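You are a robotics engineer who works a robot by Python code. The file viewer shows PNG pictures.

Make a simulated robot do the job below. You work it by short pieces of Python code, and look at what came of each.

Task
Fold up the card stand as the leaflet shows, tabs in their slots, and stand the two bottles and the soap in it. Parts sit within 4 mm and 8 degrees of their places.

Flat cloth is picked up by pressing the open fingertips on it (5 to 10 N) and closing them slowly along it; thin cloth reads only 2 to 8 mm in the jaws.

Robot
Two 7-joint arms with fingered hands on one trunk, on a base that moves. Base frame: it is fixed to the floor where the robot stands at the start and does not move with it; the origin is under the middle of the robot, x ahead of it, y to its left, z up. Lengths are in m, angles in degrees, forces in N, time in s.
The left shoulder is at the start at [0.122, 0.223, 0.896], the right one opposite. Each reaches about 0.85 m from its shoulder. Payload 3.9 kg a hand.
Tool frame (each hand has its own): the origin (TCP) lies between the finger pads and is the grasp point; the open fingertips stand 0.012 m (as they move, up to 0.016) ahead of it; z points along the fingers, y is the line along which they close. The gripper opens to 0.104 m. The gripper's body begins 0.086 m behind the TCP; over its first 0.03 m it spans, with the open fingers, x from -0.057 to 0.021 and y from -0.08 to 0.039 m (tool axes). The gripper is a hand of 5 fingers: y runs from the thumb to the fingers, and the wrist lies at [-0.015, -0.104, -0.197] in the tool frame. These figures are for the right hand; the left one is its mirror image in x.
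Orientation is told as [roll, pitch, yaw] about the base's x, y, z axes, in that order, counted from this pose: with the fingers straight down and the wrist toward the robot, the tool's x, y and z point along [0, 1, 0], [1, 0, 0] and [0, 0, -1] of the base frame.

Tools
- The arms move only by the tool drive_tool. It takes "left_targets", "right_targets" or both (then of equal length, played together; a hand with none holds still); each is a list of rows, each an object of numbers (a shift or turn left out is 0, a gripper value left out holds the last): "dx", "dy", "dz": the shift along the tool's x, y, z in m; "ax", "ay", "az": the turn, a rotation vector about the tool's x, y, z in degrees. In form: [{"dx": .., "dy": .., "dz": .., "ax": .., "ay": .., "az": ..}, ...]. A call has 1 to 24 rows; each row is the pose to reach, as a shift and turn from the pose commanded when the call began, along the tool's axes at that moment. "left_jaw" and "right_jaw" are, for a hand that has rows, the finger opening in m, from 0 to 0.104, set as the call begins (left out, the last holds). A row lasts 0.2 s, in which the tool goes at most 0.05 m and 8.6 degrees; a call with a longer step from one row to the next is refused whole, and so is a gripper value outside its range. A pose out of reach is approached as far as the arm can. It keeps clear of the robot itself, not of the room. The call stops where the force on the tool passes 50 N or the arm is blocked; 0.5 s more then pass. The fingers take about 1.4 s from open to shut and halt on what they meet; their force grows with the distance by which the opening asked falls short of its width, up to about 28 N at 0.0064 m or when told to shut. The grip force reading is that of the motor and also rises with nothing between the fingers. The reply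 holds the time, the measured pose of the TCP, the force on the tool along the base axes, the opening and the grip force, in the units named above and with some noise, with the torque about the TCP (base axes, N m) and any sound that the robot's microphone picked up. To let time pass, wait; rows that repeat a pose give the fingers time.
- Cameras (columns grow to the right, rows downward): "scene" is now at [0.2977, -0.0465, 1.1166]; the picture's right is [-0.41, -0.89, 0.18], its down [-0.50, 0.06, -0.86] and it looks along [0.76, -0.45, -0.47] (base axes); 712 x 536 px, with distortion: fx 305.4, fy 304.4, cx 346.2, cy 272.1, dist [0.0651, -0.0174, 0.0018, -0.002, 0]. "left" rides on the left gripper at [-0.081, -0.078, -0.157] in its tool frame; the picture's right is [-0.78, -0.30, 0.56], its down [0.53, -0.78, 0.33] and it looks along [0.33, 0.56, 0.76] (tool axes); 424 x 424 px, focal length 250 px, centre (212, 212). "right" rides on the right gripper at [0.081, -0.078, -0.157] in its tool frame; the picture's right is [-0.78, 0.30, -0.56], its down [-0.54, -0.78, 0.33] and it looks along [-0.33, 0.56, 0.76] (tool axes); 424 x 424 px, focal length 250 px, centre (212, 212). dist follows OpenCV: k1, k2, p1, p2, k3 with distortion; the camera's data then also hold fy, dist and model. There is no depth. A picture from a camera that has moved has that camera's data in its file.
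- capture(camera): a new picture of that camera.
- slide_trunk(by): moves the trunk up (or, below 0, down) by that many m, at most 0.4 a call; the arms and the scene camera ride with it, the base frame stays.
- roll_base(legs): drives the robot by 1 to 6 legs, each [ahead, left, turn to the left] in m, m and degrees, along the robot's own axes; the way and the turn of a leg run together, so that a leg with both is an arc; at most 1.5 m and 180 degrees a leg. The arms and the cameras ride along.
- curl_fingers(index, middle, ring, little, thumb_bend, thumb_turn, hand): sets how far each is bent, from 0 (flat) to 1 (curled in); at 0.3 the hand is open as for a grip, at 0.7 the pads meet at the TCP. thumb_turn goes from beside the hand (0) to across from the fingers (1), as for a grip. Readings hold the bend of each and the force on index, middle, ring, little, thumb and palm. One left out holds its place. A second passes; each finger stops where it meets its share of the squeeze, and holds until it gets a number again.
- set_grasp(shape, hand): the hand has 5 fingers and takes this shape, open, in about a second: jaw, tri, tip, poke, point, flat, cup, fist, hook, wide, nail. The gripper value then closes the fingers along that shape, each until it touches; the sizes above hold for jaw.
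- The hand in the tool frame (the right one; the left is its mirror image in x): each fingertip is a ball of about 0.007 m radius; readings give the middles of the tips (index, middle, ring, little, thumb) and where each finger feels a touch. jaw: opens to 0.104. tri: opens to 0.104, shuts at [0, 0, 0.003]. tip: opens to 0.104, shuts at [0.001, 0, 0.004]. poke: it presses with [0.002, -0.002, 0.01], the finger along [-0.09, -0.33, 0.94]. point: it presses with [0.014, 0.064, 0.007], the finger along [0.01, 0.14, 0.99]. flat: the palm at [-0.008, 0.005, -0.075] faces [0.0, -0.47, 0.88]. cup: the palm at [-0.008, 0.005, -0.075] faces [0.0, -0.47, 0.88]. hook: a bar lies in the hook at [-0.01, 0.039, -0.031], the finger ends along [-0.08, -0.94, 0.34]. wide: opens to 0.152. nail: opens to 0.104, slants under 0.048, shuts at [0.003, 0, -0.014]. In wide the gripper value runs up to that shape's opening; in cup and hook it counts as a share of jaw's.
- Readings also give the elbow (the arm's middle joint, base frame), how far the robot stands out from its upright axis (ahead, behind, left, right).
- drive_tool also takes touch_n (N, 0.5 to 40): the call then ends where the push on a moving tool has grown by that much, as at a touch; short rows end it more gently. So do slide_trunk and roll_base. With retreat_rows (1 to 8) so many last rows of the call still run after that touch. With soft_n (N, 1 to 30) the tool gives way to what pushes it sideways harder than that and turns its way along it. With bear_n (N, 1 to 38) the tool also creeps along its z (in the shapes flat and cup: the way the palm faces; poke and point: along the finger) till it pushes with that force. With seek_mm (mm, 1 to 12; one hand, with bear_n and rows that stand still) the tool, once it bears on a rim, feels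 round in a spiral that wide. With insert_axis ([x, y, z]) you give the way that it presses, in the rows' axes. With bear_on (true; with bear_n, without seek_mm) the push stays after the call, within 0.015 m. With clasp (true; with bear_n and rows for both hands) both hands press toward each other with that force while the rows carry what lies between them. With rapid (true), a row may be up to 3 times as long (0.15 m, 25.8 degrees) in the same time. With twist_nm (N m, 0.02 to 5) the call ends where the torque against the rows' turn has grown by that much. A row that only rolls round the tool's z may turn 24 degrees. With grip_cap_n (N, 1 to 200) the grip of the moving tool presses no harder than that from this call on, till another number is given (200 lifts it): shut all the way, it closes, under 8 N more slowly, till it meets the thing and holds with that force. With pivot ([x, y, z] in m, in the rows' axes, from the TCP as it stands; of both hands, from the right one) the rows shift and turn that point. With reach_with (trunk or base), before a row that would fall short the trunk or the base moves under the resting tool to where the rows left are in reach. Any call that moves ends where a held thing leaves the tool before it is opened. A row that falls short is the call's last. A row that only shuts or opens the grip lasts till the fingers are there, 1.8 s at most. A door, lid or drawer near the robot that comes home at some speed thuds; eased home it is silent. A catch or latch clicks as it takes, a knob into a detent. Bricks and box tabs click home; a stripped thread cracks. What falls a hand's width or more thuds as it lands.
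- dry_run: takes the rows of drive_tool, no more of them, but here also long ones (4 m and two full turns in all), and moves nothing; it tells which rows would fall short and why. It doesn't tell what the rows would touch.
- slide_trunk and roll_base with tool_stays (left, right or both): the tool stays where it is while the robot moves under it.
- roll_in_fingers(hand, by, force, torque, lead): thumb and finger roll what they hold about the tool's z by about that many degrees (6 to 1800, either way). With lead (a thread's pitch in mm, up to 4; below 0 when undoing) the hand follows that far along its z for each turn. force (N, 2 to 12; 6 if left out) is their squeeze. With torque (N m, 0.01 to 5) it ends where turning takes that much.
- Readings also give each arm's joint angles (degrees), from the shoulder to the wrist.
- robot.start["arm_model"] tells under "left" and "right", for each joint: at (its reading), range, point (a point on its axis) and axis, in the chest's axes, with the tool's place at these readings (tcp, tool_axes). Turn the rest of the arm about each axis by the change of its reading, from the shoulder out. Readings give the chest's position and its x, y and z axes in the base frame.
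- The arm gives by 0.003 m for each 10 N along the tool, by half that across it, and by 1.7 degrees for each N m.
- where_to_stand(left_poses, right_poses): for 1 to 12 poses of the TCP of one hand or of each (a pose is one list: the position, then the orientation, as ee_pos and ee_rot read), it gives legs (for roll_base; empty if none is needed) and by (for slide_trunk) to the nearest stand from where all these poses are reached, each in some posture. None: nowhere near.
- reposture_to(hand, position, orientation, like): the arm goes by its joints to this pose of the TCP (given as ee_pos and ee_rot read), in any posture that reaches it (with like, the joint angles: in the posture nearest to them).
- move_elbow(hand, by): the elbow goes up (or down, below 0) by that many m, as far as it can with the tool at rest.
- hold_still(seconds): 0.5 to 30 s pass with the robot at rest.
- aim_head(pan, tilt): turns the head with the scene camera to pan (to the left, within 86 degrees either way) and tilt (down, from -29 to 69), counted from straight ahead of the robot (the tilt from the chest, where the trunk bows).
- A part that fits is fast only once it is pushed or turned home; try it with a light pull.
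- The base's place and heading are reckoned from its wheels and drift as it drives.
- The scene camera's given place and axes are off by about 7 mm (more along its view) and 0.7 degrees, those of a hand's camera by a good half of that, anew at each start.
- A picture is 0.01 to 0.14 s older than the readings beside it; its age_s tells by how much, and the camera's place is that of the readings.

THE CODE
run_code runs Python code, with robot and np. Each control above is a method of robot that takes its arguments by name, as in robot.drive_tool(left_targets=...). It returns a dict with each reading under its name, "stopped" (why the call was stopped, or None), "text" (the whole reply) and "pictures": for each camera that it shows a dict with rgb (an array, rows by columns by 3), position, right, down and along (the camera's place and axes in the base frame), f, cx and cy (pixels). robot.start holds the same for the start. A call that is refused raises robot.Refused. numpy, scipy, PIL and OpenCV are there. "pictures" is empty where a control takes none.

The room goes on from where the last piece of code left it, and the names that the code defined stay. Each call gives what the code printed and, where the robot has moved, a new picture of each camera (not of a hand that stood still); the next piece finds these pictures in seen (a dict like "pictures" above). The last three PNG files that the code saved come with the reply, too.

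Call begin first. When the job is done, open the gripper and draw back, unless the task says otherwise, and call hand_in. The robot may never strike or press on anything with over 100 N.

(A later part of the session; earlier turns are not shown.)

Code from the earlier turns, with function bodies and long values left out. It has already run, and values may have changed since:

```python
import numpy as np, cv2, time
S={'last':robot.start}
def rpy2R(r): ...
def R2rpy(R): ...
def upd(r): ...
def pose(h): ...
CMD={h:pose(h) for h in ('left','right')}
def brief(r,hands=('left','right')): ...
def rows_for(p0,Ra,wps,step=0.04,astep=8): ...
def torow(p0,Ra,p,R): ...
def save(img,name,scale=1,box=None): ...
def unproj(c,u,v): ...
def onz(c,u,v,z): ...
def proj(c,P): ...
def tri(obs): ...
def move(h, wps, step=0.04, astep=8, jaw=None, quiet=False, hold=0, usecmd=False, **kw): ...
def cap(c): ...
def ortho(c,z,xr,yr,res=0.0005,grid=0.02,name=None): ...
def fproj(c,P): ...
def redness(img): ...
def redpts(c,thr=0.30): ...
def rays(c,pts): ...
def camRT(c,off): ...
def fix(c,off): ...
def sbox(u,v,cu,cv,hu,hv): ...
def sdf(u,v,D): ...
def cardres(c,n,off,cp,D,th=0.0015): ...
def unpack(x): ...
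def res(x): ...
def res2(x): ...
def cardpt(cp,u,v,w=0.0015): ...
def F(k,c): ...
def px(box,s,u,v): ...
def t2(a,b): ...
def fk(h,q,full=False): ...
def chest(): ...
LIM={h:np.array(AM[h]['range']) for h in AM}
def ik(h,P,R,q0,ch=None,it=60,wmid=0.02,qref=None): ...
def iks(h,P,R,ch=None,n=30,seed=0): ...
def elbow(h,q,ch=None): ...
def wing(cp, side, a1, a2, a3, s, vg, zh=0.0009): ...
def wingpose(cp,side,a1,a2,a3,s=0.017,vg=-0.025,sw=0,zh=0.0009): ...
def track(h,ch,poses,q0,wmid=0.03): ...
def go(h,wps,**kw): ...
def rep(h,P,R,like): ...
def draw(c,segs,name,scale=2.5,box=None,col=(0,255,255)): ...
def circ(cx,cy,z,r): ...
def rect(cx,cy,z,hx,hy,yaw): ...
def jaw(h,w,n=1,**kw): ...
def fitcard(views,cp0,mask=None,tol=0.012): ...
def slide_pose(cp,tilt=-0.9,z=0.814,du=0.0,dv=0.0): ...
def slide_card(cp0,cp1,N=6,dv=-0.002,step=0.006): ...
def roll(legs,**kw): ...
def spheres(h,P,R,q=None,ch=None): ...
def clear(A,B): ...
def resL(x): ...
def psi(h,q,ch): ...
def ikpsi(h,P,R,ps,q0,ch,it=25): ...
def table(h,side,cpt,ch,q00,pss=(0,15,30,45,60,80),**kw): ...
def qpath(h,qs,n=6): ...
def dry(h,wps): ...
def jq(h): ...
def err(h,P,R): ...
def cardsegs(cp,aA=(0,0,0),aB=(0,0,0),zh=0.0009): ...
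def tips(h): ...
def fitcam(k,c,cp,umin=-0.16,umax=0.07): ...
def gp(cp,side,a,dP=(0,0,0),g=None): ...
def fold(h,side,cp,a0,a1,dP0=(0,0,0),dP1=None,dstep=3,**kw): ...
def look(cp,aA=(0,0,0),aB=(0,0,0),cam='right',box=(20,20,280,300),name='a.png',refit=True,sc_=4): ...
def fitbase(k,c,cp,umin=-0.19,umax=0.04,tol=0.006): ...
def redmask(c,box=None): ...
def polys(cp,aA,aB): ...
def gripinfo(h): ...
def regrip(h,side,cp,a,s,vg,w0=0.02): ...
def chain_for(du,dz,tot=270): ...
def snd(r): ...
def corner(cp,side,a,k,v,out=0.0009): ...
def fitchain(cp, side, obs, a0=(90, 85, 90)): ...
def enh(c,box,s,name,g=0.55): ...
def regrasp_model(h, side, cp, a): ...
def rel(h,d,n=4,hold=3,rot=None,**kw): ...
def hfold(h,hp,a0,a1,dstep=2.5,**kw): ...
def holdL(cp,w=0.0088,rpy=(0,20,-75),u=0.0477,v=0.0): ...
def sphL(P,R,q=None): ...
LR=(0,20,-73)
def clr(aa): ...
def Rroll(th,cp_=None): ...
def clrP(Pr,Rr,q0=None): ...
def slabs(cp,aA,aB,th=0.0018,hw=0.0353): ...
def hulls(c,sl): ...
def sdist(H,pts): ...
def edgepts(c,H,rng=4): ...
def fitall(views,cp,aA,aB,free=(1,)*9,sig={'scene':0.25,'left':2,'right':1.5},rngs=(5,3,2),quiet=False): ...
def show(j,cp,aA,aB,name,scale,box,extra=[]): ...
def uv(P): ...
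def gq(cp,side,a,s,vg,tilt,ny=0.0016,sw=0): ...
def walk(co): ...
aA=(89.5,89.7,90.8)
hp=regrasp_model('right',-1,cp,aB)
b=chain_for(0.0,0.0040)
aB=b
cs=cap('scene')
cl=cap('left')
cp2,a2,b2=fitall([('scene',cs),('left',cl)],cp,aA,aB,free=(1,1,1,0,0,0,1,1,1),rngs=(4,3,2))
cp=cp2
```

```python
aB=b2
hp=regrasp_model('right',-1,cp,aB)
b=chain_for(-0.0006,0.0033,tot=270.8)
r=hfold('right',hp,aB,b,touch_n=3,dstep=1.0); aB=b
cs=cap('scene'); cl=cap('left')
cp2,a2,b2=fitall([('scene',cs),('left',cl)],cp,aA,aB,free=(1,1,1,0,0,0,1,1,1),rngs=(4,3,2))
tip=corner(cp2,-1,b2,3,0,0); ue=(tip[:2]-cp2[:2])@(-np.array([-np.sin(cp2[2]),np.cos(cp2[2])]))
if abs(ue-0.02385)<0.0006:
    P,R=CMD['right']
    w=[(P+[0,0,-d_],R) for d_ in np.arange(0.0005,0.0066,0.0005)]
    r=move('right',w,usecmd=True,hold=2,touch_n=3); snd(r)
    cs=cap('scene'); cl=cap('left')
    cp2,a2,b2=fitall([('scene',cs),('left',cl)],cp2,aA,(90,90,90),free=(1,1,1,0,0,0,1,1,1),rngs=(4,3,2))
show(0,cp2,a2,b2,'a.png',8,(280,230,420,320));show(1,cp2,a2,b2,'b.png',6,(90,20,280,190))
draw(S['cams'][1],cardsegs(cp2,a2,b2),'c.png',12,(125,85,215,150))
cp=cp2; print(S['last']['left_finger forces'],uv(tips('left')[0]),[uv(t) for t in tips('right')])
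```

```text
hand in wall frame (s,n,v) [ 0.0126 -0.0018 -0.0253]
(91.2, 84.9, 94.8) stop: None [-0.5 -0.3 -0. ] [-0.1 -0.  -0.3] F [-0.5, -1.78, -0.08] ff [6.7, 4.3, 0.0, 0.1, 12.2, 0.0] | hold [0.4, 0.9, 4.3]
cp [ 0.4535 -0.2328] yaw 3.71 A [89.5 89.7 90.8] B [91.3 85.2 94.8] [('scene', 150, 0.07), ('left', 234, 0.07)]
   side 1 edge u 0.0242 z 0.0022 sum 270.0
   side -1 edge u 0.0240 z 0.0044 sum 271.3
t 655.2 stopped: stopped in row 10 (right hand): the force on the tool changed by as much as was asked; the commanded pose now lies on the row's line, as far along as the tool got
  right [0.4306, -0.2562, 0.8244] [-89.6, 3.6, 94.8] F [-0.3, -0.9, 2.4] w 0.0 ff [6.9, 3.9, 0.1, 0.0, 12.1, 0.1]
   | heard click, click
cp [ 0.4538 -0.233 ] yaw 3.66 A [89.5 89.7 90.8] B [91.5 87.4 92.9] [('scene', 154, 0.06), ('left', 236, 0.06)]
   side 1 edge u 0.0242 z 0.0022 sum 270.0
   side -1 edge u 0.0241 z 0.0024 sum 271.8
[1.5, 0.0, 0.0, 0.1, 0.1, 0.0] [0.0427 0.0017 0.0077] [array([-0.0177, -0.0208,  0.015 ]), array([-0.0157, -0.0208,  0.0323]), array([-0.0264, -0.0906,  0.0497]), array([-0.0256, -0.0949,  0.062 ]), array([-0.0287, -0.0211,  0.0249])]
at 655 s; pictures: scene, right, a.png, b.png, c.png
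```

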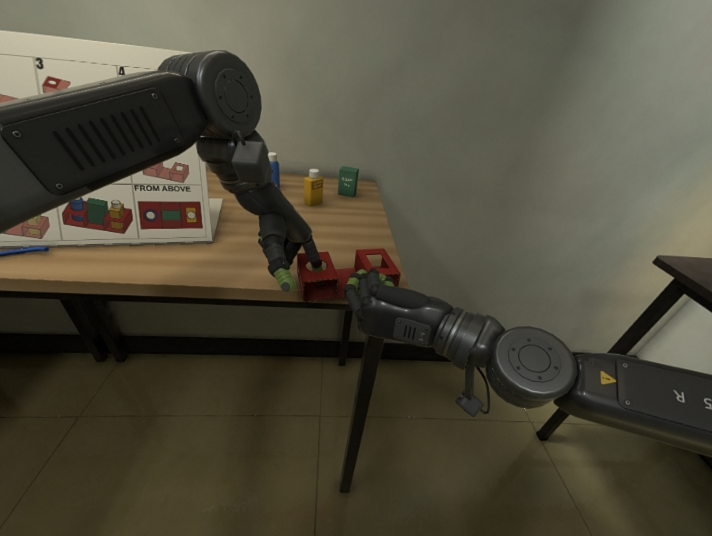

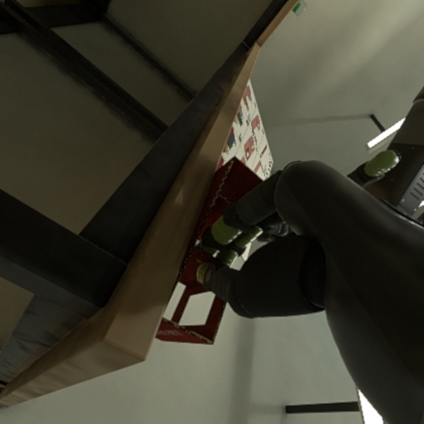

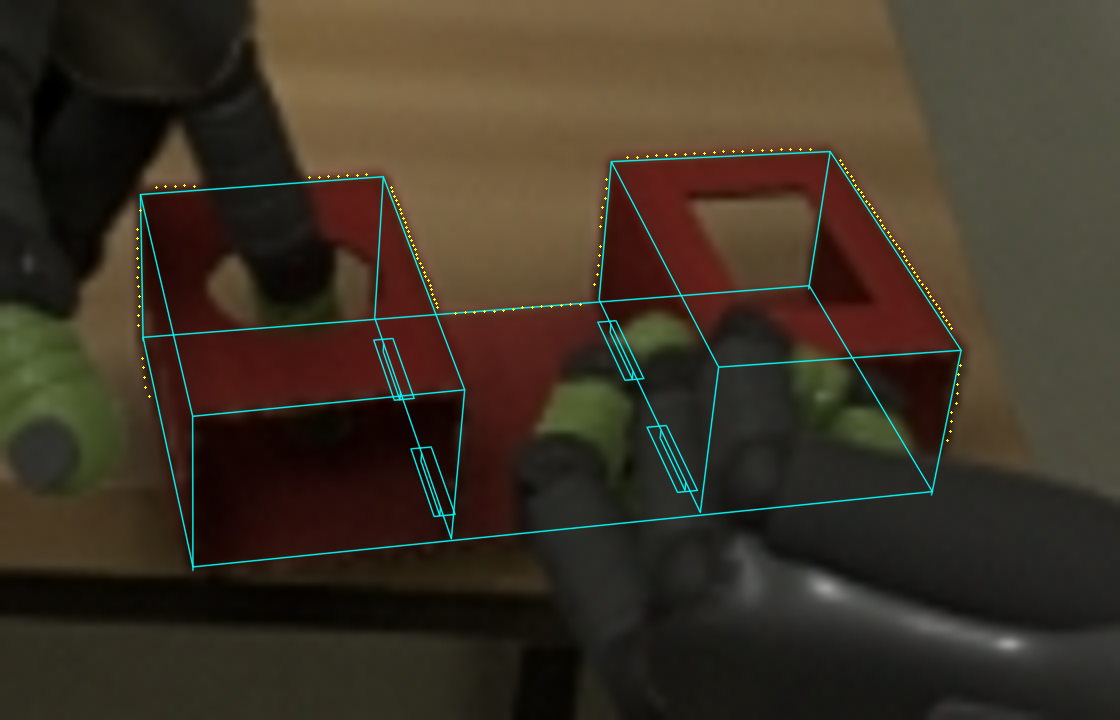

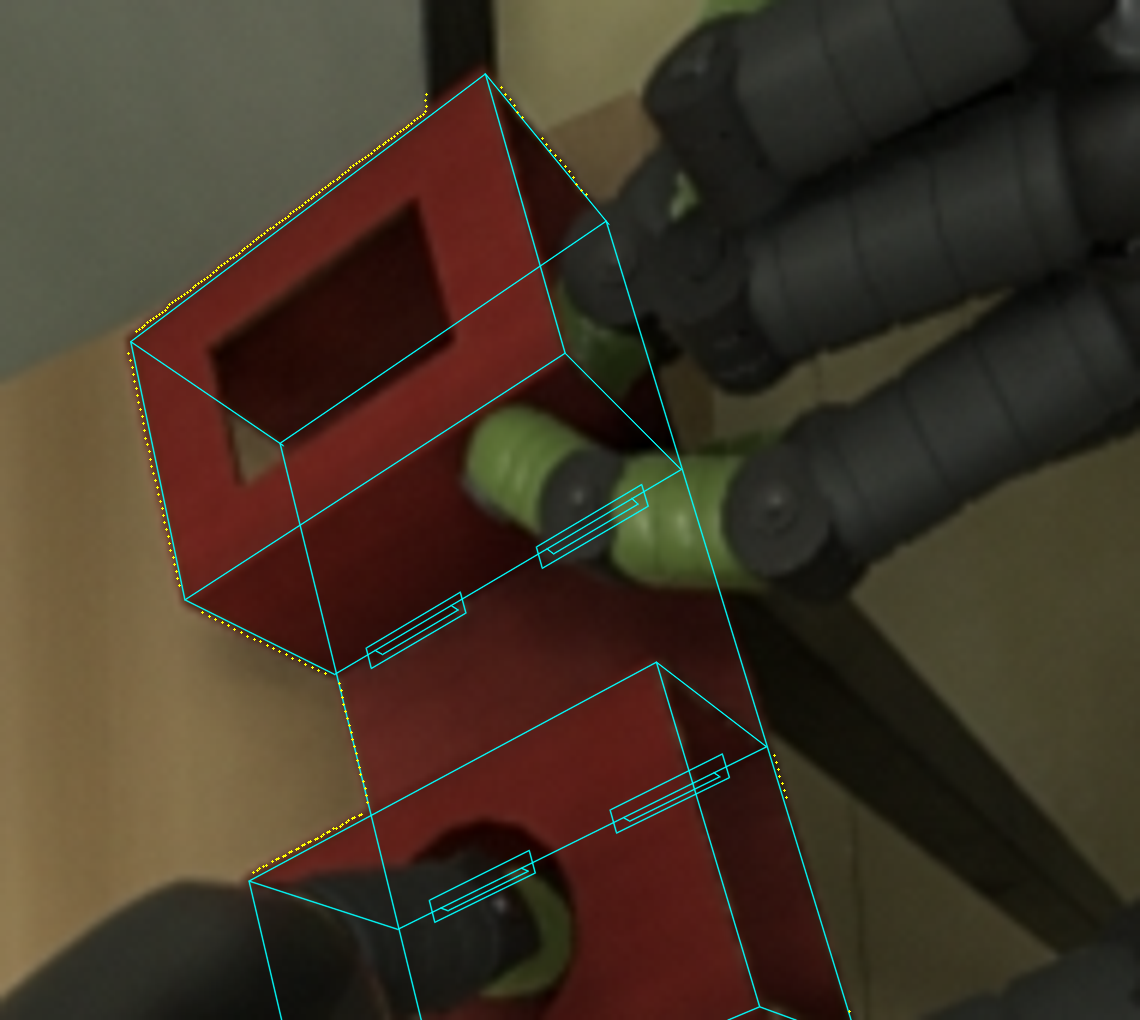

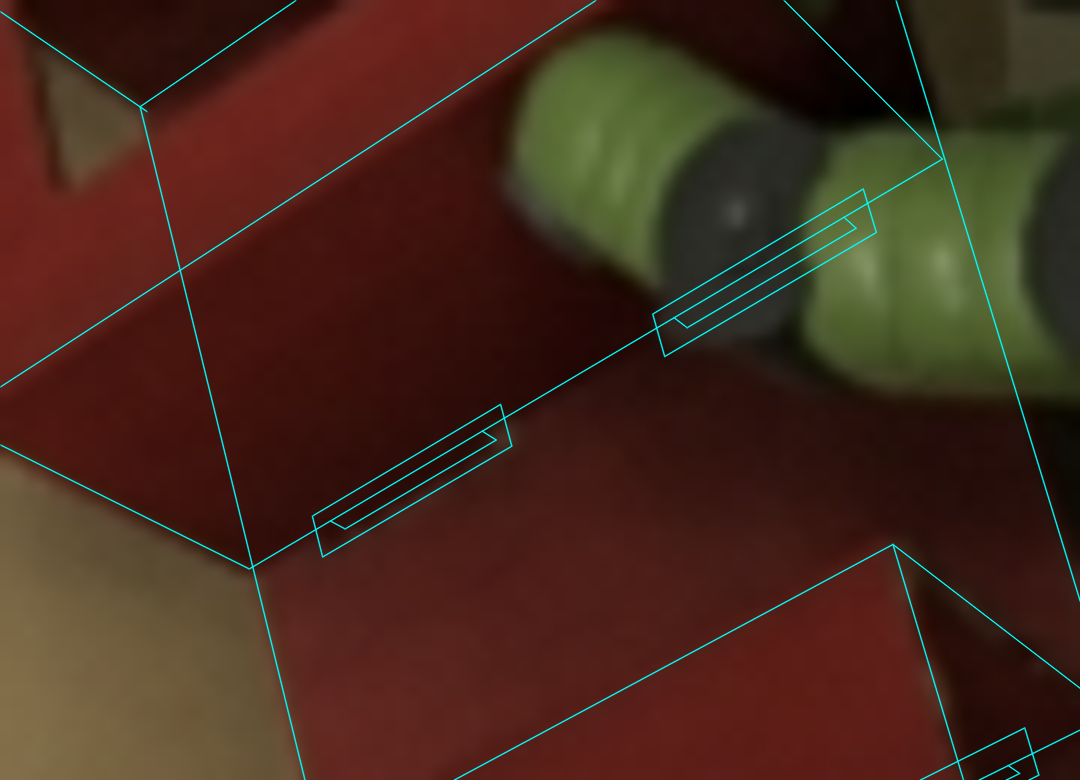

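```python
r=rel('right',[0,0,-0.0007],n=2,hold=3); snd(r)
r=upd(robot.drive_tool(right_targets=[{}]*4,right_jaw=0.008)); brief(r); snd(r)
P,R=pose('right'); ev=np.array([np.cos(cp[2]),np.sin(cp[2]),0])
r=move('right',[(P-0.02*ev+[0,0,-0.0003],R),(P-0.055*ev+[0,-0.01,0],R)],step=0.003,hold=2,touch_n=2); snd(r)
cs=cap('scene'); cl=cap('left'); cr=cap('right')
cp2,a2,b2=fitall([('scene',cs),('left',cl)],cp,aA,b2,free=(1,1,1,0,1,0,1,1,1),rngs=(4,3,2))
show(0,cp2,a2,b2,'a.png',8,(280,230,420,320));show(1,cp2,a2,b2,'b.png',5,(90,20,280,220))
enh(cs,(285,235,415,315),9,'c.png',g=0.55)
cp=cp2; aB=b2; print(S['last']['left_finger forces'],uv(tips('left')[0]))
```

```text
t 656.3 stopped: None
  right [0.4306, -0.2562, 0.8245] [-89.6, 3.6, 94.8] F [0.0, -0.4, 2.7] w 0.0 ff [7.1, 3.9, 0.1, 0.1, 11.9, 0.0]
   mean [-0.33, -0.87, 2.38]
t 658.5 stopped: None
  left [0.4369, -0.1127, 0.8253] [0.0, 19.1, -72.9] F [-0.4, 0.4, 2.2] w 0.1382 ff [1.3, 0.0, 0.0, 0.0, 0.0, 0.0]
  right [0.4304, -0.2548, 0.8221] [-89.5, 3.6, 94.9] F [0.1, -0.4, 0.3] w 0.0057 ff [0.1, 0.1, 0.0, 0.0, 0.0, 0.0]
t 663.0 stopped: None
  right [0.3753, -0.2699, 0.8226] [-89.5, 3.6, 94.9] F [1.1, 0.3, 0.3] w 0.0057 ff [0.0, 0.0, 0.1, 0.0, 0.0, 0.0]
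cp [ 0.4536 -0.2328] yaw 3.58 A [89.5 89.4 90.8] B [91.4 87.5 93. ] [('scene', 166, 0.08), ('left', 289, 0.07)]
   side 1 edge u 0.0241 z 0.0024 sum 269.7
   side -1 edge u 0.0242 z 0.0025 sum 271.8
[1.6, 0.0, 0.0, 0.0, 0.0, 0.0] [0.0433 0.001  0.0069]
at 663 s; pictures: scene, right, a.png, b.png, c.png
```

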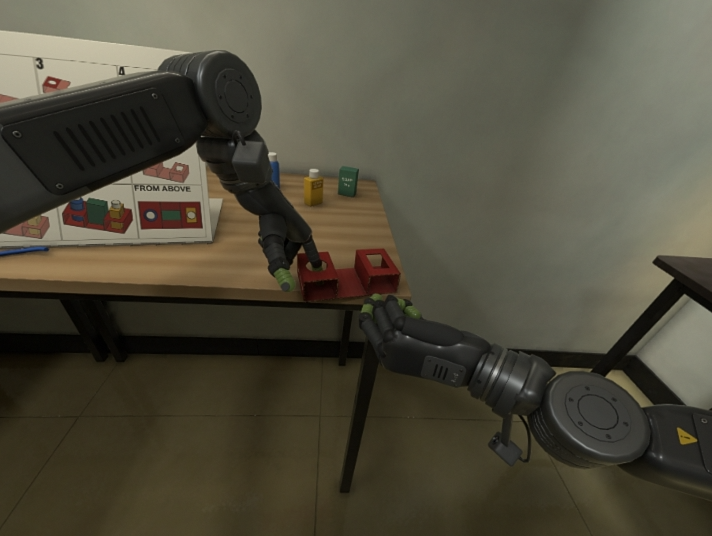

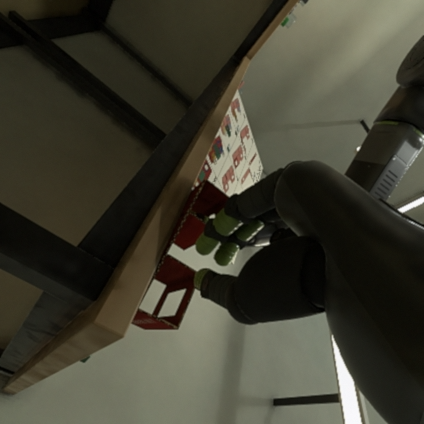

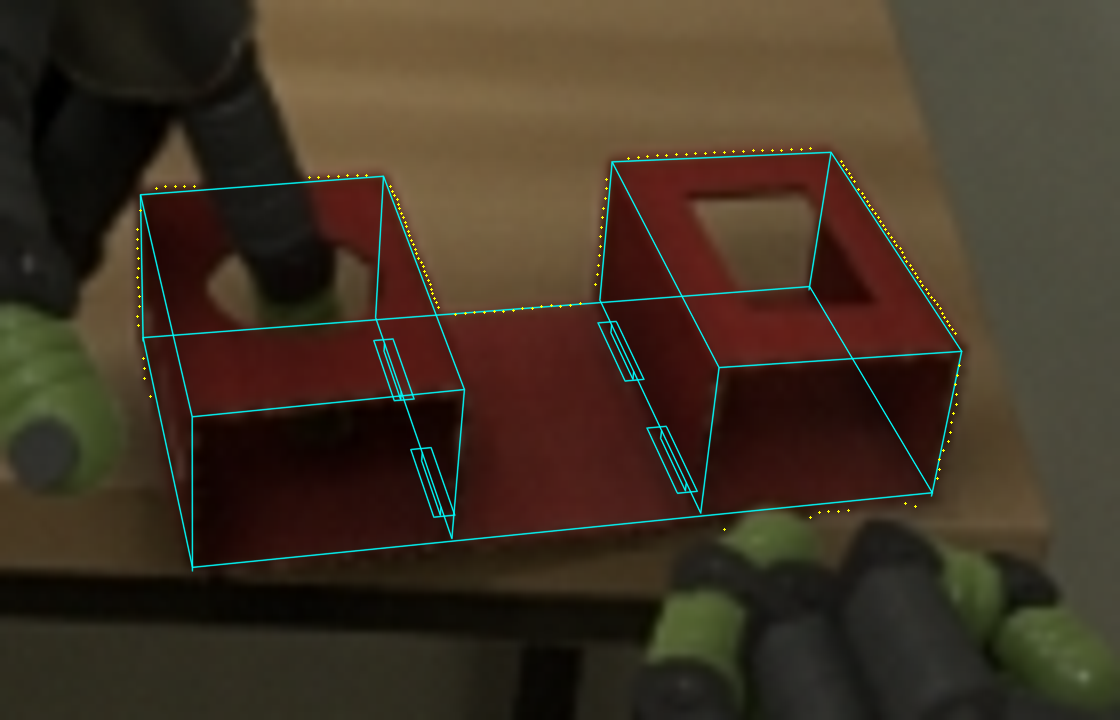

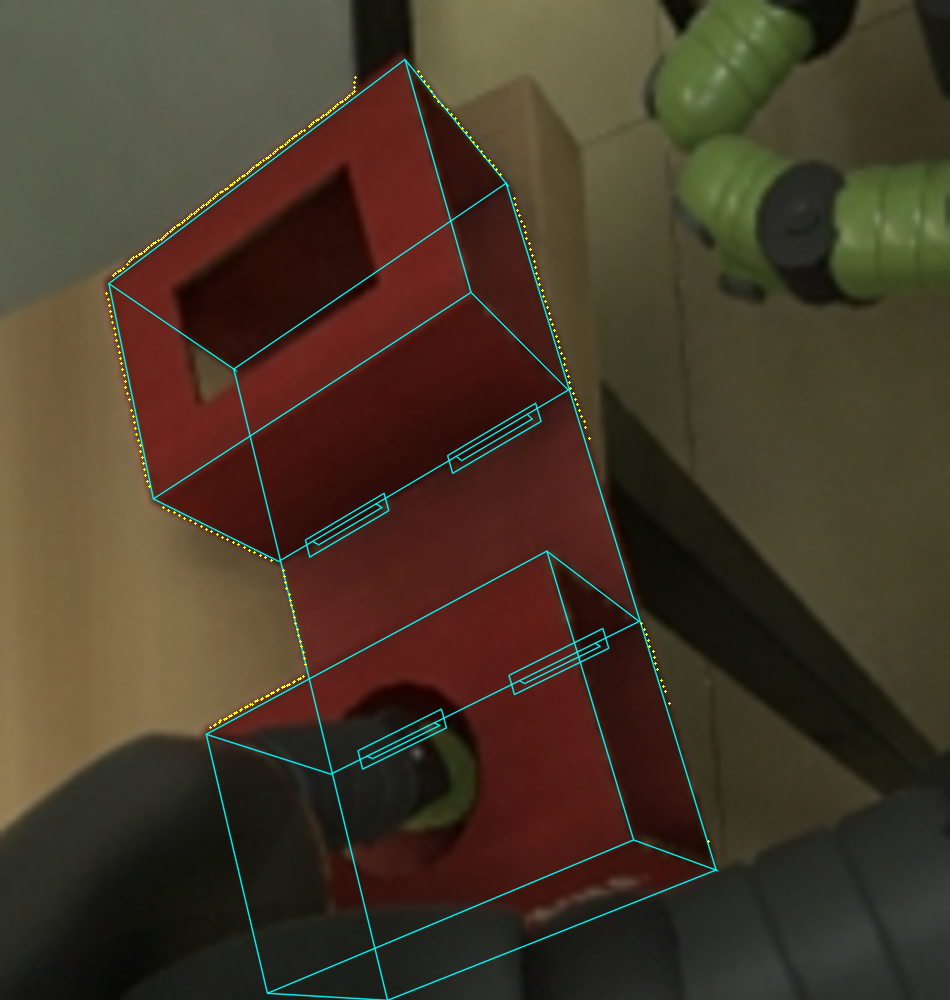

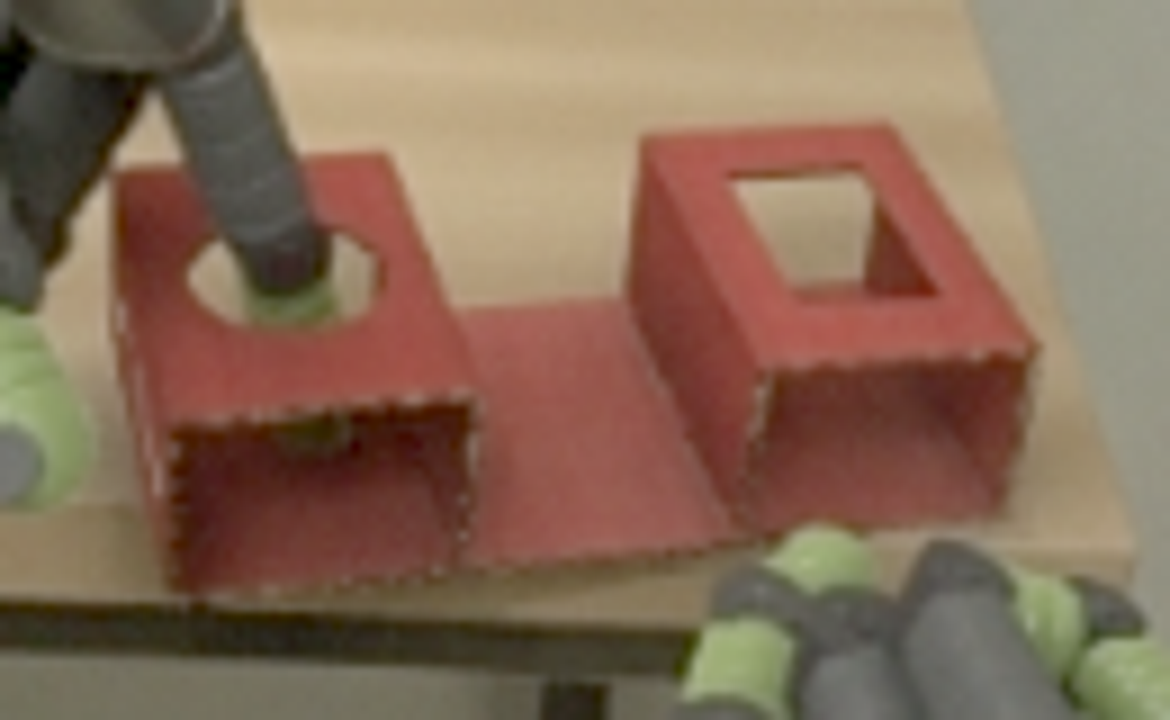

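```python
P,R=pose('left'); t=tips('left')[0][0]; off=P-t
Rl=rpy2R(LR); off=-Rl@np.array(S['last']['left_fingertips'][0])
w=[(cardpt(cp,0.0435,0.001,0.013)+off,Rl),(cardpt(cp,0.0470,0.0,0.034)+off,Rl),(cardpt(cp,0.0477,0.0,0.048)+off,Rl),(cardpt(cp,0.055,-0.01,0.065)+off,Rl)]
print(dry('left',w))
r=move('left',w,step=0.003,hold=2,touch_n=2.5); snd(r); print(uv(tips('left')[0]))
cs=cap('scene'); cl=cap('left')
cp2,a2,b2=fitall([('scene',cs),('left',cl)],cp,aA,aB,free=(1,1,1,0,1,0,1,1,1),rngs=(4,3,2))
show(0,cp2,a2,b2,'a.png',8,(280,230,420,320)); cp=cp2
```

```text
every row is in reach
t 668.9 stopped: None
  left [0.4243, -0.1025, 0.8847] [-0.2, 20.1, -73.0] F [0.4, 0.3, -0.2] w 0.1382 ff [0.0, 0.1, 0.0, 0.0, 0.1, 0.0]
[ 0.0546 -0.0111  0.0652]
cp [ 0.4534 -0.2331] yaw 3.63 A [89.5 89.2 90.8] B [91.  87.6 93. ] [('scene', 171, 0.09), ('left', 183, 0.06)]
   side 1 edge u 0.0239 z 0.0026 sum 269.5
   side -1 edge u 0.0243 z 0.0026 sum 271.7
at 669 s; pictures: scene, left, a.png
```

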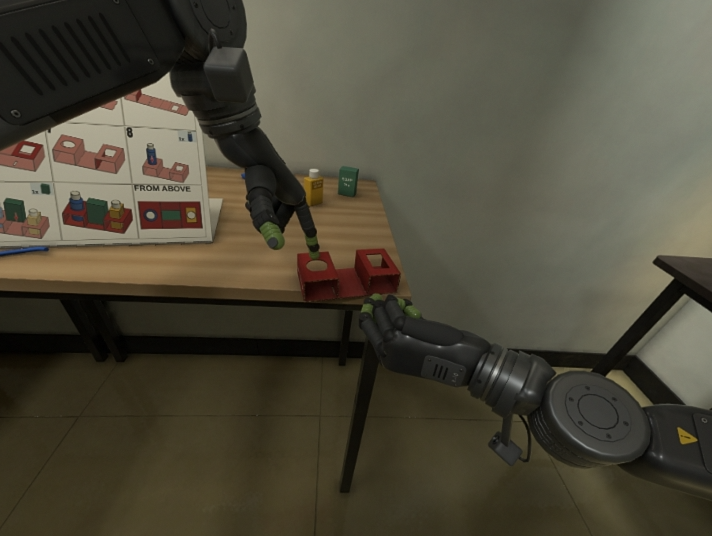

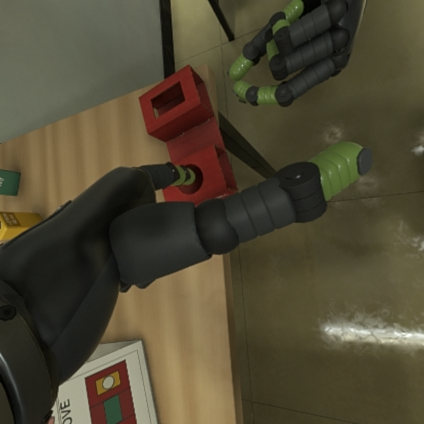

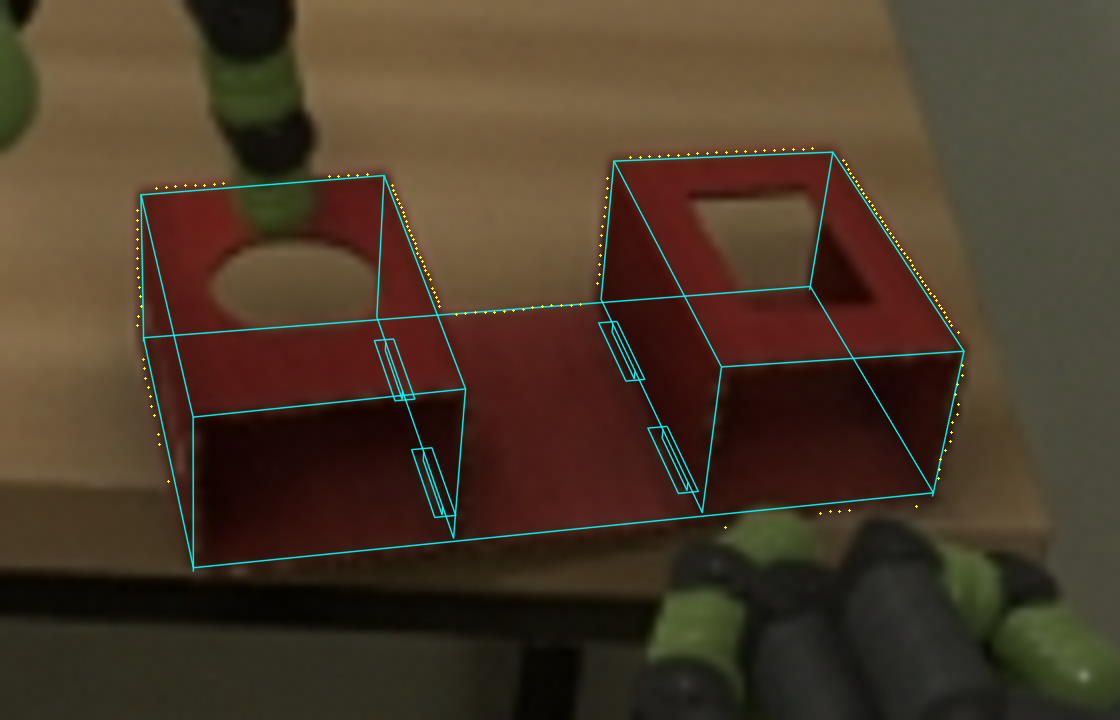

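```python
cpS=cp.copy(); aA=a2; aB=b2
r=roll([[-0.18,0,0]])
st=robot.start
print(st['left_ee_pos'],st['left_ee_rot'],st['left_joint angles'],st['left_elbow'],st['right_ee_pos'],st['right_ee_rot'],st['right_joint angles'],st['stands out'],st['chest position'])
print(S['last']['left_joint angles'],S['last']['right_joint angles'])
enh(cs,(0,130,215,245),6,'a.png',g=0.9)
```

```text
t 671.1 stopped: None
[-0.4158, -0.099, -0.0] [0.735, 0.457, 0.276, 0.6]
[0.5325, 0.1147, 1.0294] [0.2, 0.1, 0.0] [139.9, 28.2, -59.9, 94.2, 81.6, -115.3, 61.7] [0.3829, 0.3625, 1.0359] [0.376, -0.3452, 1.0264] [0.1, 0.0, 0.0] [168.8, 73.3, -77.4, 112.3, -72.4, 115.3, -136.5] [0.609, 0.457, 0.439, 0.602] [0.088, -0.0001, 0.9107]
[136.0, 0.0, -89.6, 37.7, 112.7, -93.0, -31.2] [121.8, 72.0, -107.8, 129.7, -28.4, -17.2, 22.4]
at 671 s; pictures: scene, right, left, a.png
```

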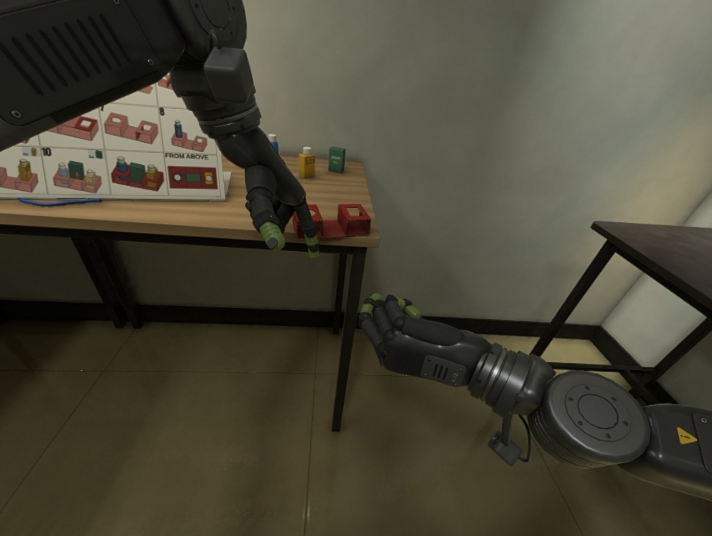

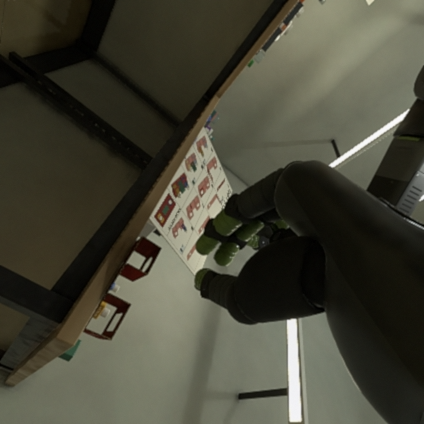

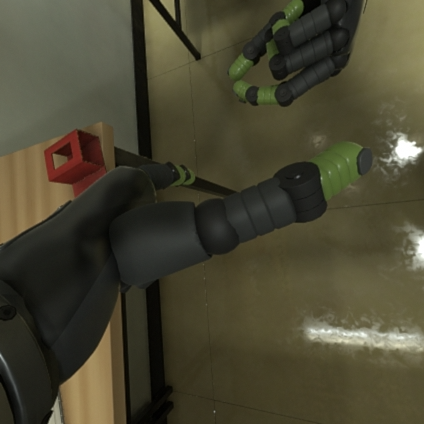

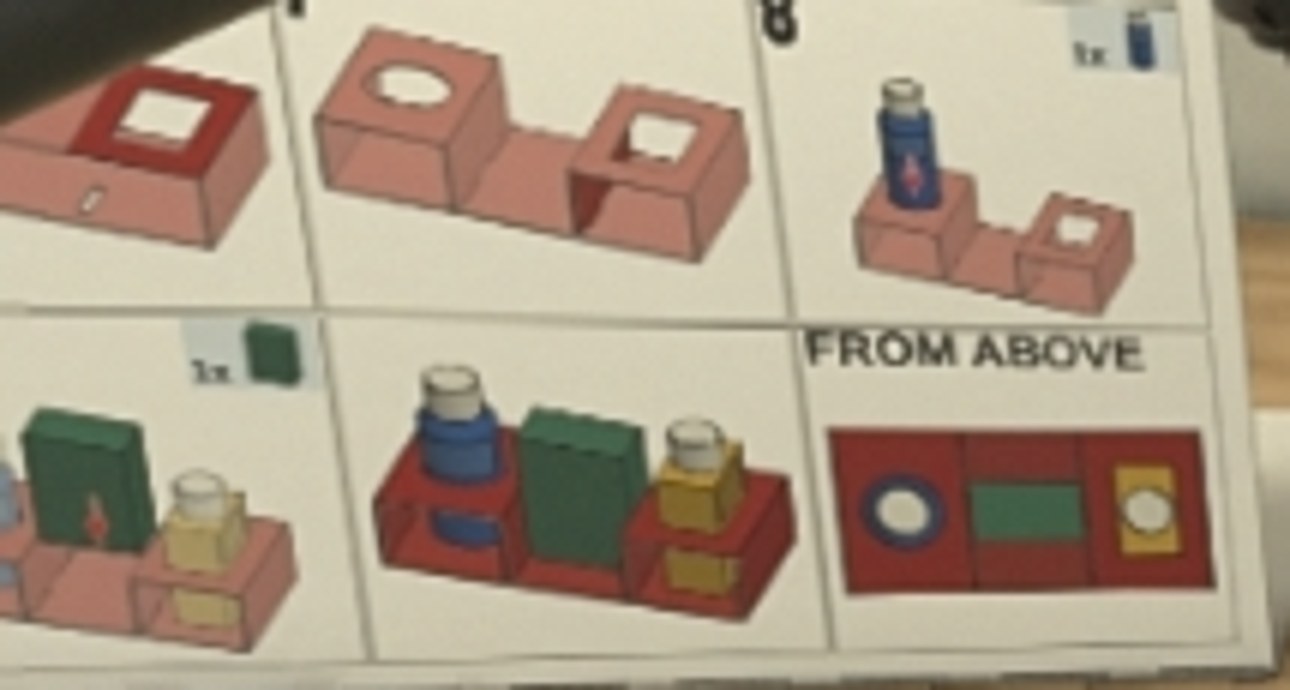

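```python
bx,by=S['last']['robot x, y, heading'][:2]
w=[(np.array([bx+0.52,by+0.12,0.89]),rpy2R((0,10,-55))),(np.array([bx+0.33,by+0.22,0.86]),rpy2R((0,0,-45)))]
r=go('left',w,step=0.04,hold=1); jq('left')
r=upd(robot.set_grasp(shape='jaw',hand='left')); r=jaw('left',0.03,n=3)
Pm=np.array([bx+0.60,by-0.18,0.86])
w=[(Pm,Rroll(230)),(Pm,Rroll(180)),(Pm+[-0.02,0,0.01],rpy2R((0,-45,5))),(Pm+[-0.05,0,0.02],rpy2R((0,0,15)))]
r=go('right',w,step=0.03,hold=1); jq('right')
print(S['last']['stands out'],S['last']['chest position'])
```

```text
t 674.0 stopped: None
  left [-0.0854, 0.1234, 0.8617] [-0.1, 0.1, -45.1] F [-0.2, -0.1, -0.4] w 0.1382 ff [0.0, 0.0, 0.0, 0.0, 0.0, 0.0]
  q [148.2, 87.0, -73.8, 144.1, 121.5, -81.1, 21.2] elbow [-0.2615, 0.4494, 0.9171] psi 66
t 677.4 stopped: None
  left [-0.0852, 0.1234, 0.8618] [-0.1, 0.1, -45.1] F [0.1, -1.1, -0.1] w 0.0312 ff [0.1, 0.1, 0.1, 0.1, 0.1, 0.0]
t 684.2 stopped: None
  right [0.1339, -0.2804, 0.8797] [-0.1, 0.2, 15.2] F [0.0, 0.0, -0.1] w 0.0057 ff [0.1, 0.0, 0.0, 0.0, 0.0, 0.0]
  q [120.8, 49.9, -60.2, 114.4, 80.3, -95.4, 46.3] elbow [-0.0693, -0.5615, 0.9246] psi 71
[0.602, 0.458, 0.616, 0.538] [-0.3236, -0.0974, 0.9037]
at 684 s; pictures: scene, right, left
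```

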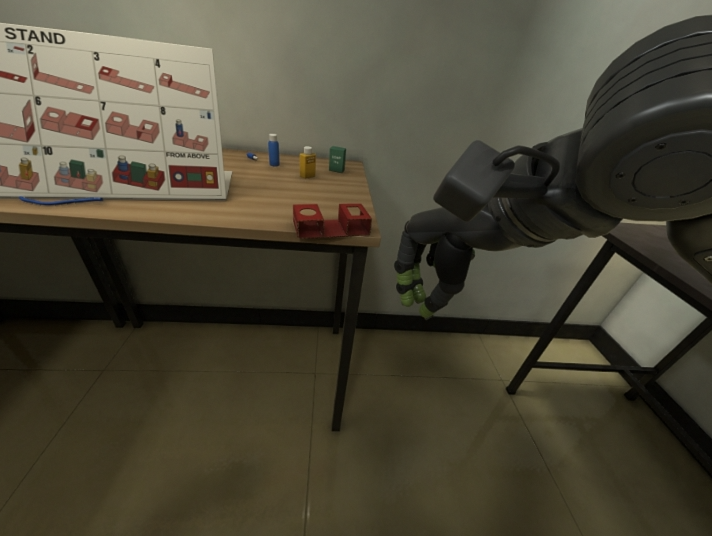

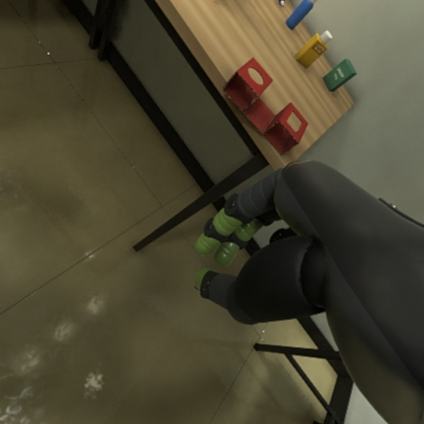

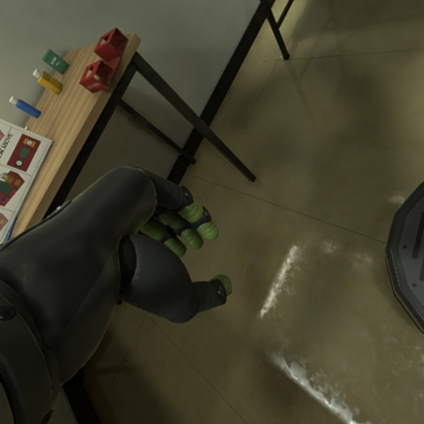

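```python
r=upd(robot.move_elbow(hand='left',by=-0.15)); print(r['left_elbow'],r['stands out']); CMD['left']=pose('left')
r=upd(robot.aim_head(pan=0,tilt=62)); c_dn=cap('scene'); cl=cap('left')
save(c_dn['rgb'],'a.png',1.5); save(cl['rgb'],'b.png',2)
r=upd(robot.aim_head(pan=-12,tilt=12))
poses=[[0.848,-0.124,0.865,0,0,40],[0.848,-0.124,0.93,0,0,40],[0.761,-0.212,0.852,0,0,31],[0.825,-0.305,0.855,0,0,-23],[0.825,-0.305,0.92,0,0,-23],[0.62,-0.185,0.92,0,0,40],[0.62,-0.28,0.91,0,0,94],[0.62,-0.233,0.855,0,0,4]]
print(robot.where_to_stand(right_poses=poses)['text'])
```

```text
[-0.2603, 0.4489, 0.9147] [0.603, 0.458, 0.616, 0.538]
legs: [[0.6, 0.075, 0.0]]
by: 0.0
at 688 s; pictures: scene, a.png, b.png
```

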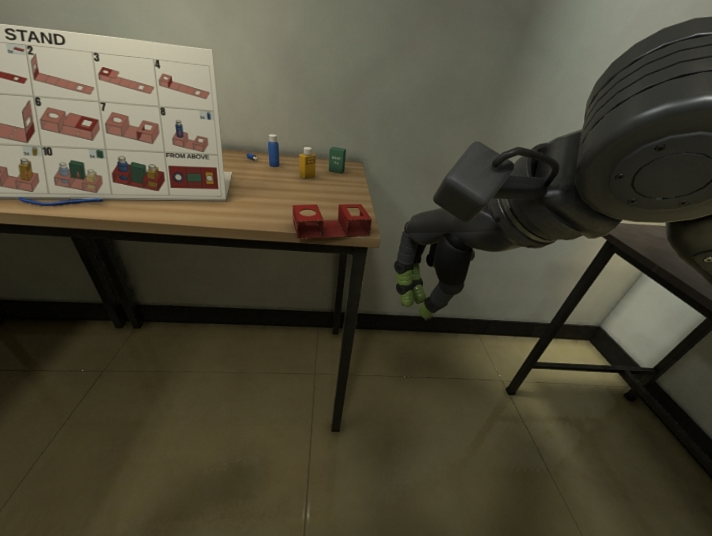

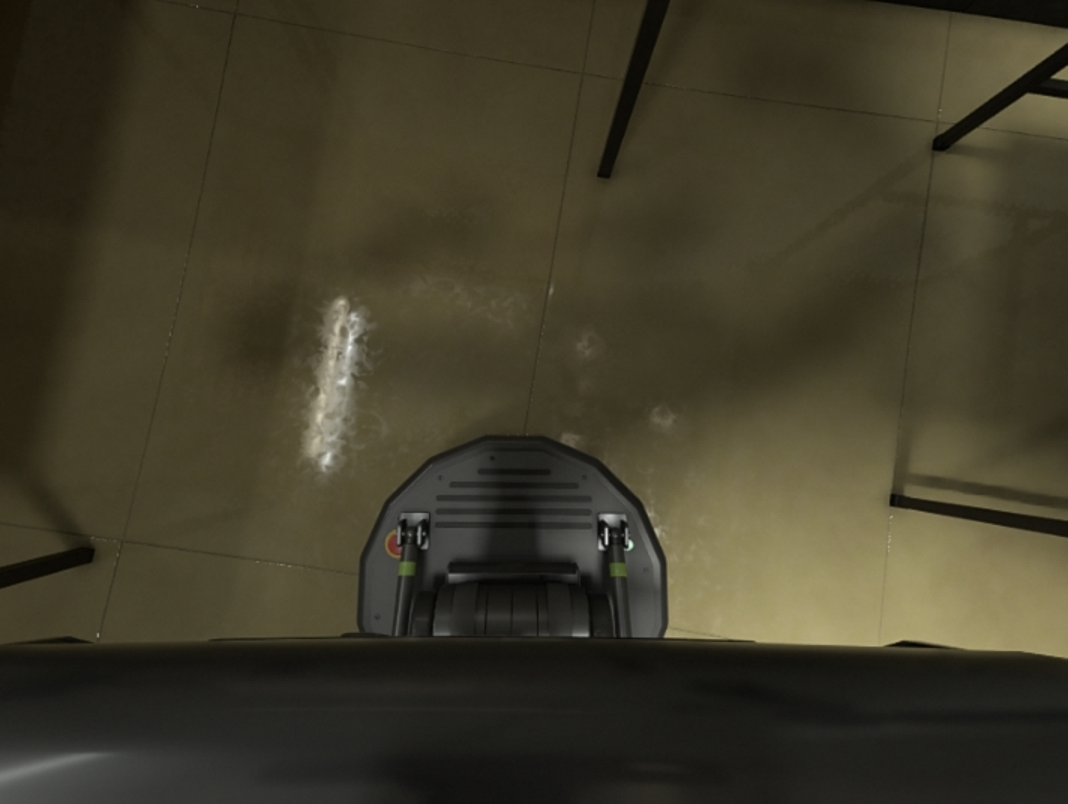

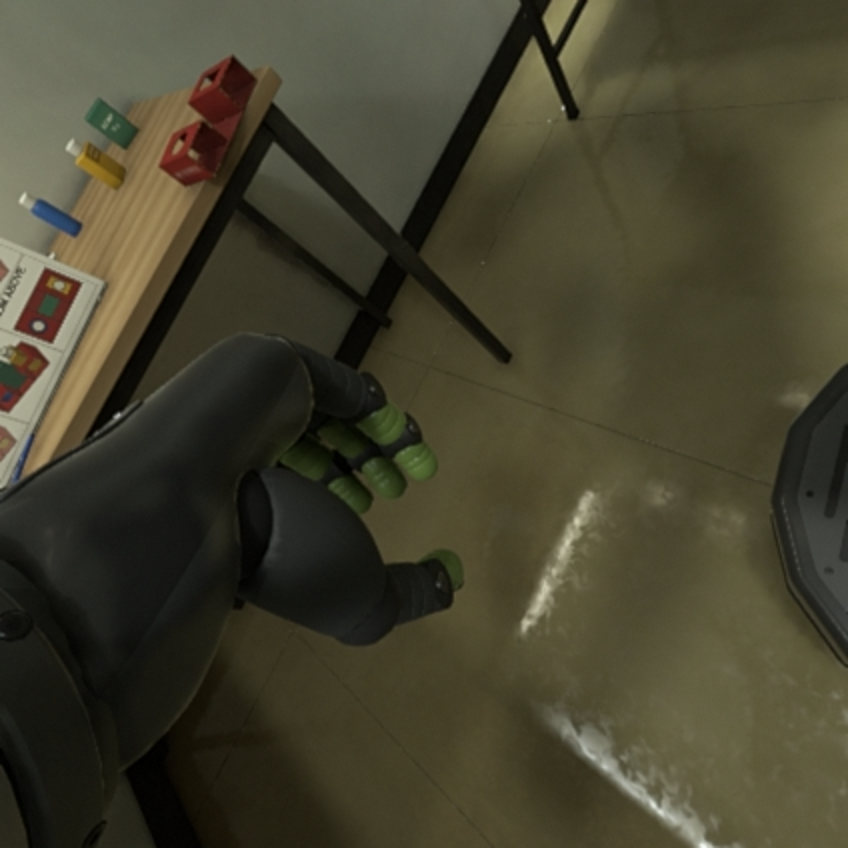

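```python
c=F('scene',c_dn); bx,by=S['last']['robot x, y, heading'][:2]
for z in (0.2,0.3):
    print(z,[np.round(onz(c,u/1.5,v/1.5,z)[:2]-[bx,by],3) for u,v in ((515,435),(600,460),(640,500),(666,560),(358,560))])
print('leg',onz(c,604/1.5,178/1.5,0),'left bench foot',onz(c,92/1.5,553/1.5,0),'right table feet',onz(c,938/1.5,148/1.5,0),onz(c,893/1.5,500/1.5,0))
ch=chest(); qL=np.array(S['last']['left_joint angles'])
for rel_,rpy in (((0.33,0.30,0.72),(0,-30,-20)),((0.30,0.32,0.62),(0,-30,-20)),((0.25,0.35,0.52),(0,-20,-20))):
    P=np.array([bx,by,0])+rel_; q,e=ik('left',P,rpy2R(rpy),qL,ch,it=100,wmid=0.05); print(rel_,np.round(q),round(e,4),elbow('left',q)-[bx,by,0],dry('left',[(P,rpy2R(rpy))])[:80])
```

```text
0.2 [array([ 0.259, -0.003]), array([ 0.215, -0.155]), array([ 0.145, -0.225]), array([ 0.042, -0.268]), array([0.041, 0.27 ])]
0.3 [array([ 0.258, -0.004]), array([ 0.219, -0.138]), array([ 0.158, -0.199]), array([ 0.067, -0.237]), array([0.067, 0.236])]
leg [ 0.4371 -0.3022  0.    ] left bench foot [-0.4018  0.7869  0.    ] right table feet [ 0.4944 -1.0445  0.    ] [-0.2893 -0.9132  0.    ]
(0.33, 0.3, 0.72) [ 108.  146. -107.  143.  115.  -15.  -44.] 0.124 [-0.1328  0.4254  0.9081] left hand would fall short: row 1 (row 1: joint 4 at its end (1 is at the should
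(0.3, 0.32, 0.62) [ 117.  146. -135.  143.  130.  -16.  -86.] 0.0168 [-0.1353  0.4211  0.8602] left hand would fall short: row 1 (row 1: joint 4 at its end (1 is at the should
(0.25, 0.35, 0.52) [ 119.  146. -146.  132.  129.  -17.  -96.] 0.0147 [-0.1354  0.4187  0.8472] left hand would fall short: row 1 (row 1: joint 4 at its end (1 is at the should
at 688 s; pictures: scene
```

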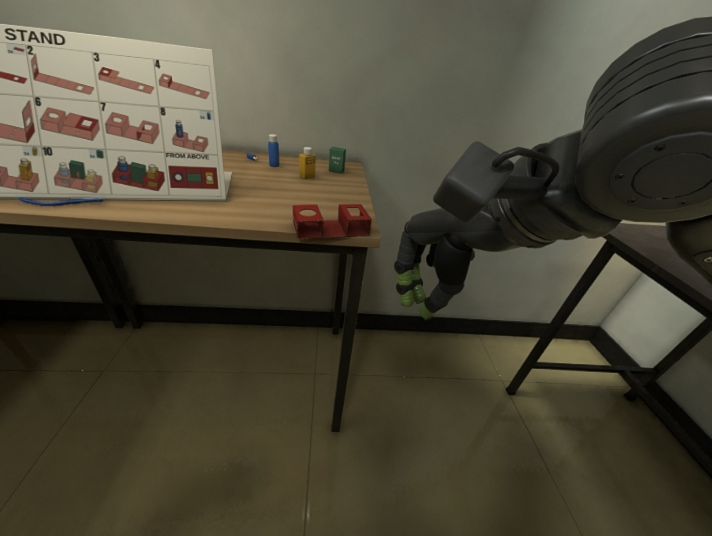

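```python
print(LIM['left'].T)
cP_,cR_=chest()
for q in ([25,15,0,40,0,0,0],[20,15,-60,50,60,-30,0],[30,20,-74,60,100,-40,20],[10,18,-74,70,120,-60,20],[0,20,-30,80,90,-60,20],[0,15,0,80,90,-60,20]):
    P,R=fk('left',np.array(q,float)); P=cP_+cR_@P; R=cR_@R; sp=spheres('left',P,R,np.array(q,float))
    lo=(sp[0]-sp[1][:,None]).min(0)-[bx,by,0]; hi=(sp[0]+sp[1][:,None]).max(0)-[bx,by,0]
    print(q,np.round(P-[bx,by,0],2),np.round(R2rpy(R)),np.round(lo,2),np.round(hi,2),np.round(elbow('left',np.array(q,float))-[bx,by,0],2))
```

```text
[[ -66.  -23. -147.    2. -164. -115. -172.]
 [ 170.  147.  147.  144.  164.  115.  172.]]
[25, 15, 0, 40, 0, 0, 0] [0.45 0.41 0.15] [15. -4. -1.] [0.1  0.25 0.14] [0.49 0.45 0.63] [0.15 0.31 0.57]
[20, 15, -60, 50, 60, -30, 0] [0.13 0.06 0.13] [-36.  38. -32.] [0.06 0.02 0.11] [0.26 0.35 0.62] [0.11 0.29 0.57]
[30, 20, -74, 60, 100, -40, 20] [ 0.16 -0.02  0.24] [-78.  59. -38.] [ 0.11 -0.04  0.2 ] [0.33 0.37 0.63] [0.16 0.32 0.58]
[10, 18, -74, 70, 120, -60, 20] [-0.03 -0.09  0.43] [-159.   44. -106.] [-0.05 -0.11  0.31] [0.18 0.36 0.63] [0.05 0.31 0.58]
[0, 20, -30, 80, 90, -60, 20] [0.15 0.   0.34] [-106.   57.  -45.] [-0.04 -0.01  0.27] [0.3  0.38 0.65] [0.02 0.33 0.6 ]
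[0, 15, 0, 80, 90, -60, 20] [0.32 0.13 0.33] [-89.  51.  -3.] [-0.04  0.11  0.28] [0.38 0.39 0.65] [0.02 0.31 0.59]
at 688 s; pictures: none, as the robot has not moved
```

```python
rs=np.random.RandomState(1); best=[]
lo_,hi_=LIM['left'].T; qL=np.array(S['last']['left_joint angles'])
def ext(q):
    P,R=fk('left',q); P=cP_+cR_@P; R=cR_@R; sp=spheres('left',P,R,q)
    return P,R,(sp[0]-sp[1][:,None]).min(0)-[bx,by,0],(sp[0]+sp[1][:,None]).max(0)-[bx,by,0]
for i in range(15000):
    q=np.clip(qL+rs.randn(7)*[60,40,45,30,45,40,40]+[-50,-20,0,-15,0,0,0],lo_+8,hi_-8)
    P,R,lo,hi=ext(q)
    if hi[0]<0.28 and lo[1]>0.27 and hi[1]<0.58 and lo[2]>0.33: best.append((np.abs(q-qL).sum()+300*hi[1],q))
best.sort(key=lambda x:x[0]); print(len(best))
for s_,q in best[:6]:
    P,R,lo,hi=ext(q); E=[ext(qL+(q-qL)*t) for t in np.linspace(0,1,12)]
    print(np.round(q),np.round(P-[bx,by,0],2),np.round(R2rpy(R)),np.round(lo,2),np.round(hi,2),'way',np.round(np.min([e[2] for e in E],0),2),np.round(np.max([e[3] for e in E],0),2))
```

```text
262
[162. 118. -53. 136. 138. -80.  18.] [0.26 0.3  0.99] [ -9. -39. -25.] [-0.03  0.28  0.74] [0.28 0.58 1.13] way [-0.03  0.19  0.74] [0.38 0.61 1.14]
[ 162.  121.  -49.  136.  124. -106.   11.] [0.23 0.4  0.92] [  8. -20. -14.] [-0.04  0.29  0.73] [0.26 0.57 1.13] way [-0.04  0.19  0.73] [0.38 0.61 1.14]
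[ 147.  121.  -62.  136.  155. -107.   28.] [0.17 0.3  0.88] [-33.  10. -30.] [-0.06  0.28  0.76] [0.25 0.57 1.11] way [-0.06  0.19  0.76] [0.38 0.61 1.12]
[ 151.  126.  -65.  131.  156. -107.   26.] [0.17 0.32 0.89] [-39.   3. -28.] [-0.07  0.3   0.73] [0.24 0.56 1.12] way [-0.07  0.19  0.73] [0.38 0.61 1.12]
[ 162.  139.  -61.  136.  113. -107.   38.] [0.23 0.43 0.85] [-29.  -6.  28.] [-0.09  0.35  0.66] [0.26 0.53 1.06] way [-0.09  0.19  0.66] [0.38 0.61 1.12]
[149. 127. -36. 130. 109. -65.  32.] [0.26 0.43 1.09] [-32. -60.  30.] [-0.09  0.31  0.74] [0.27 0.55 1.16] way [-0.09  0.19  0.74] [0.39 0.61 1.16]
at 688 s; pictures: none, as the robot has not moved
```

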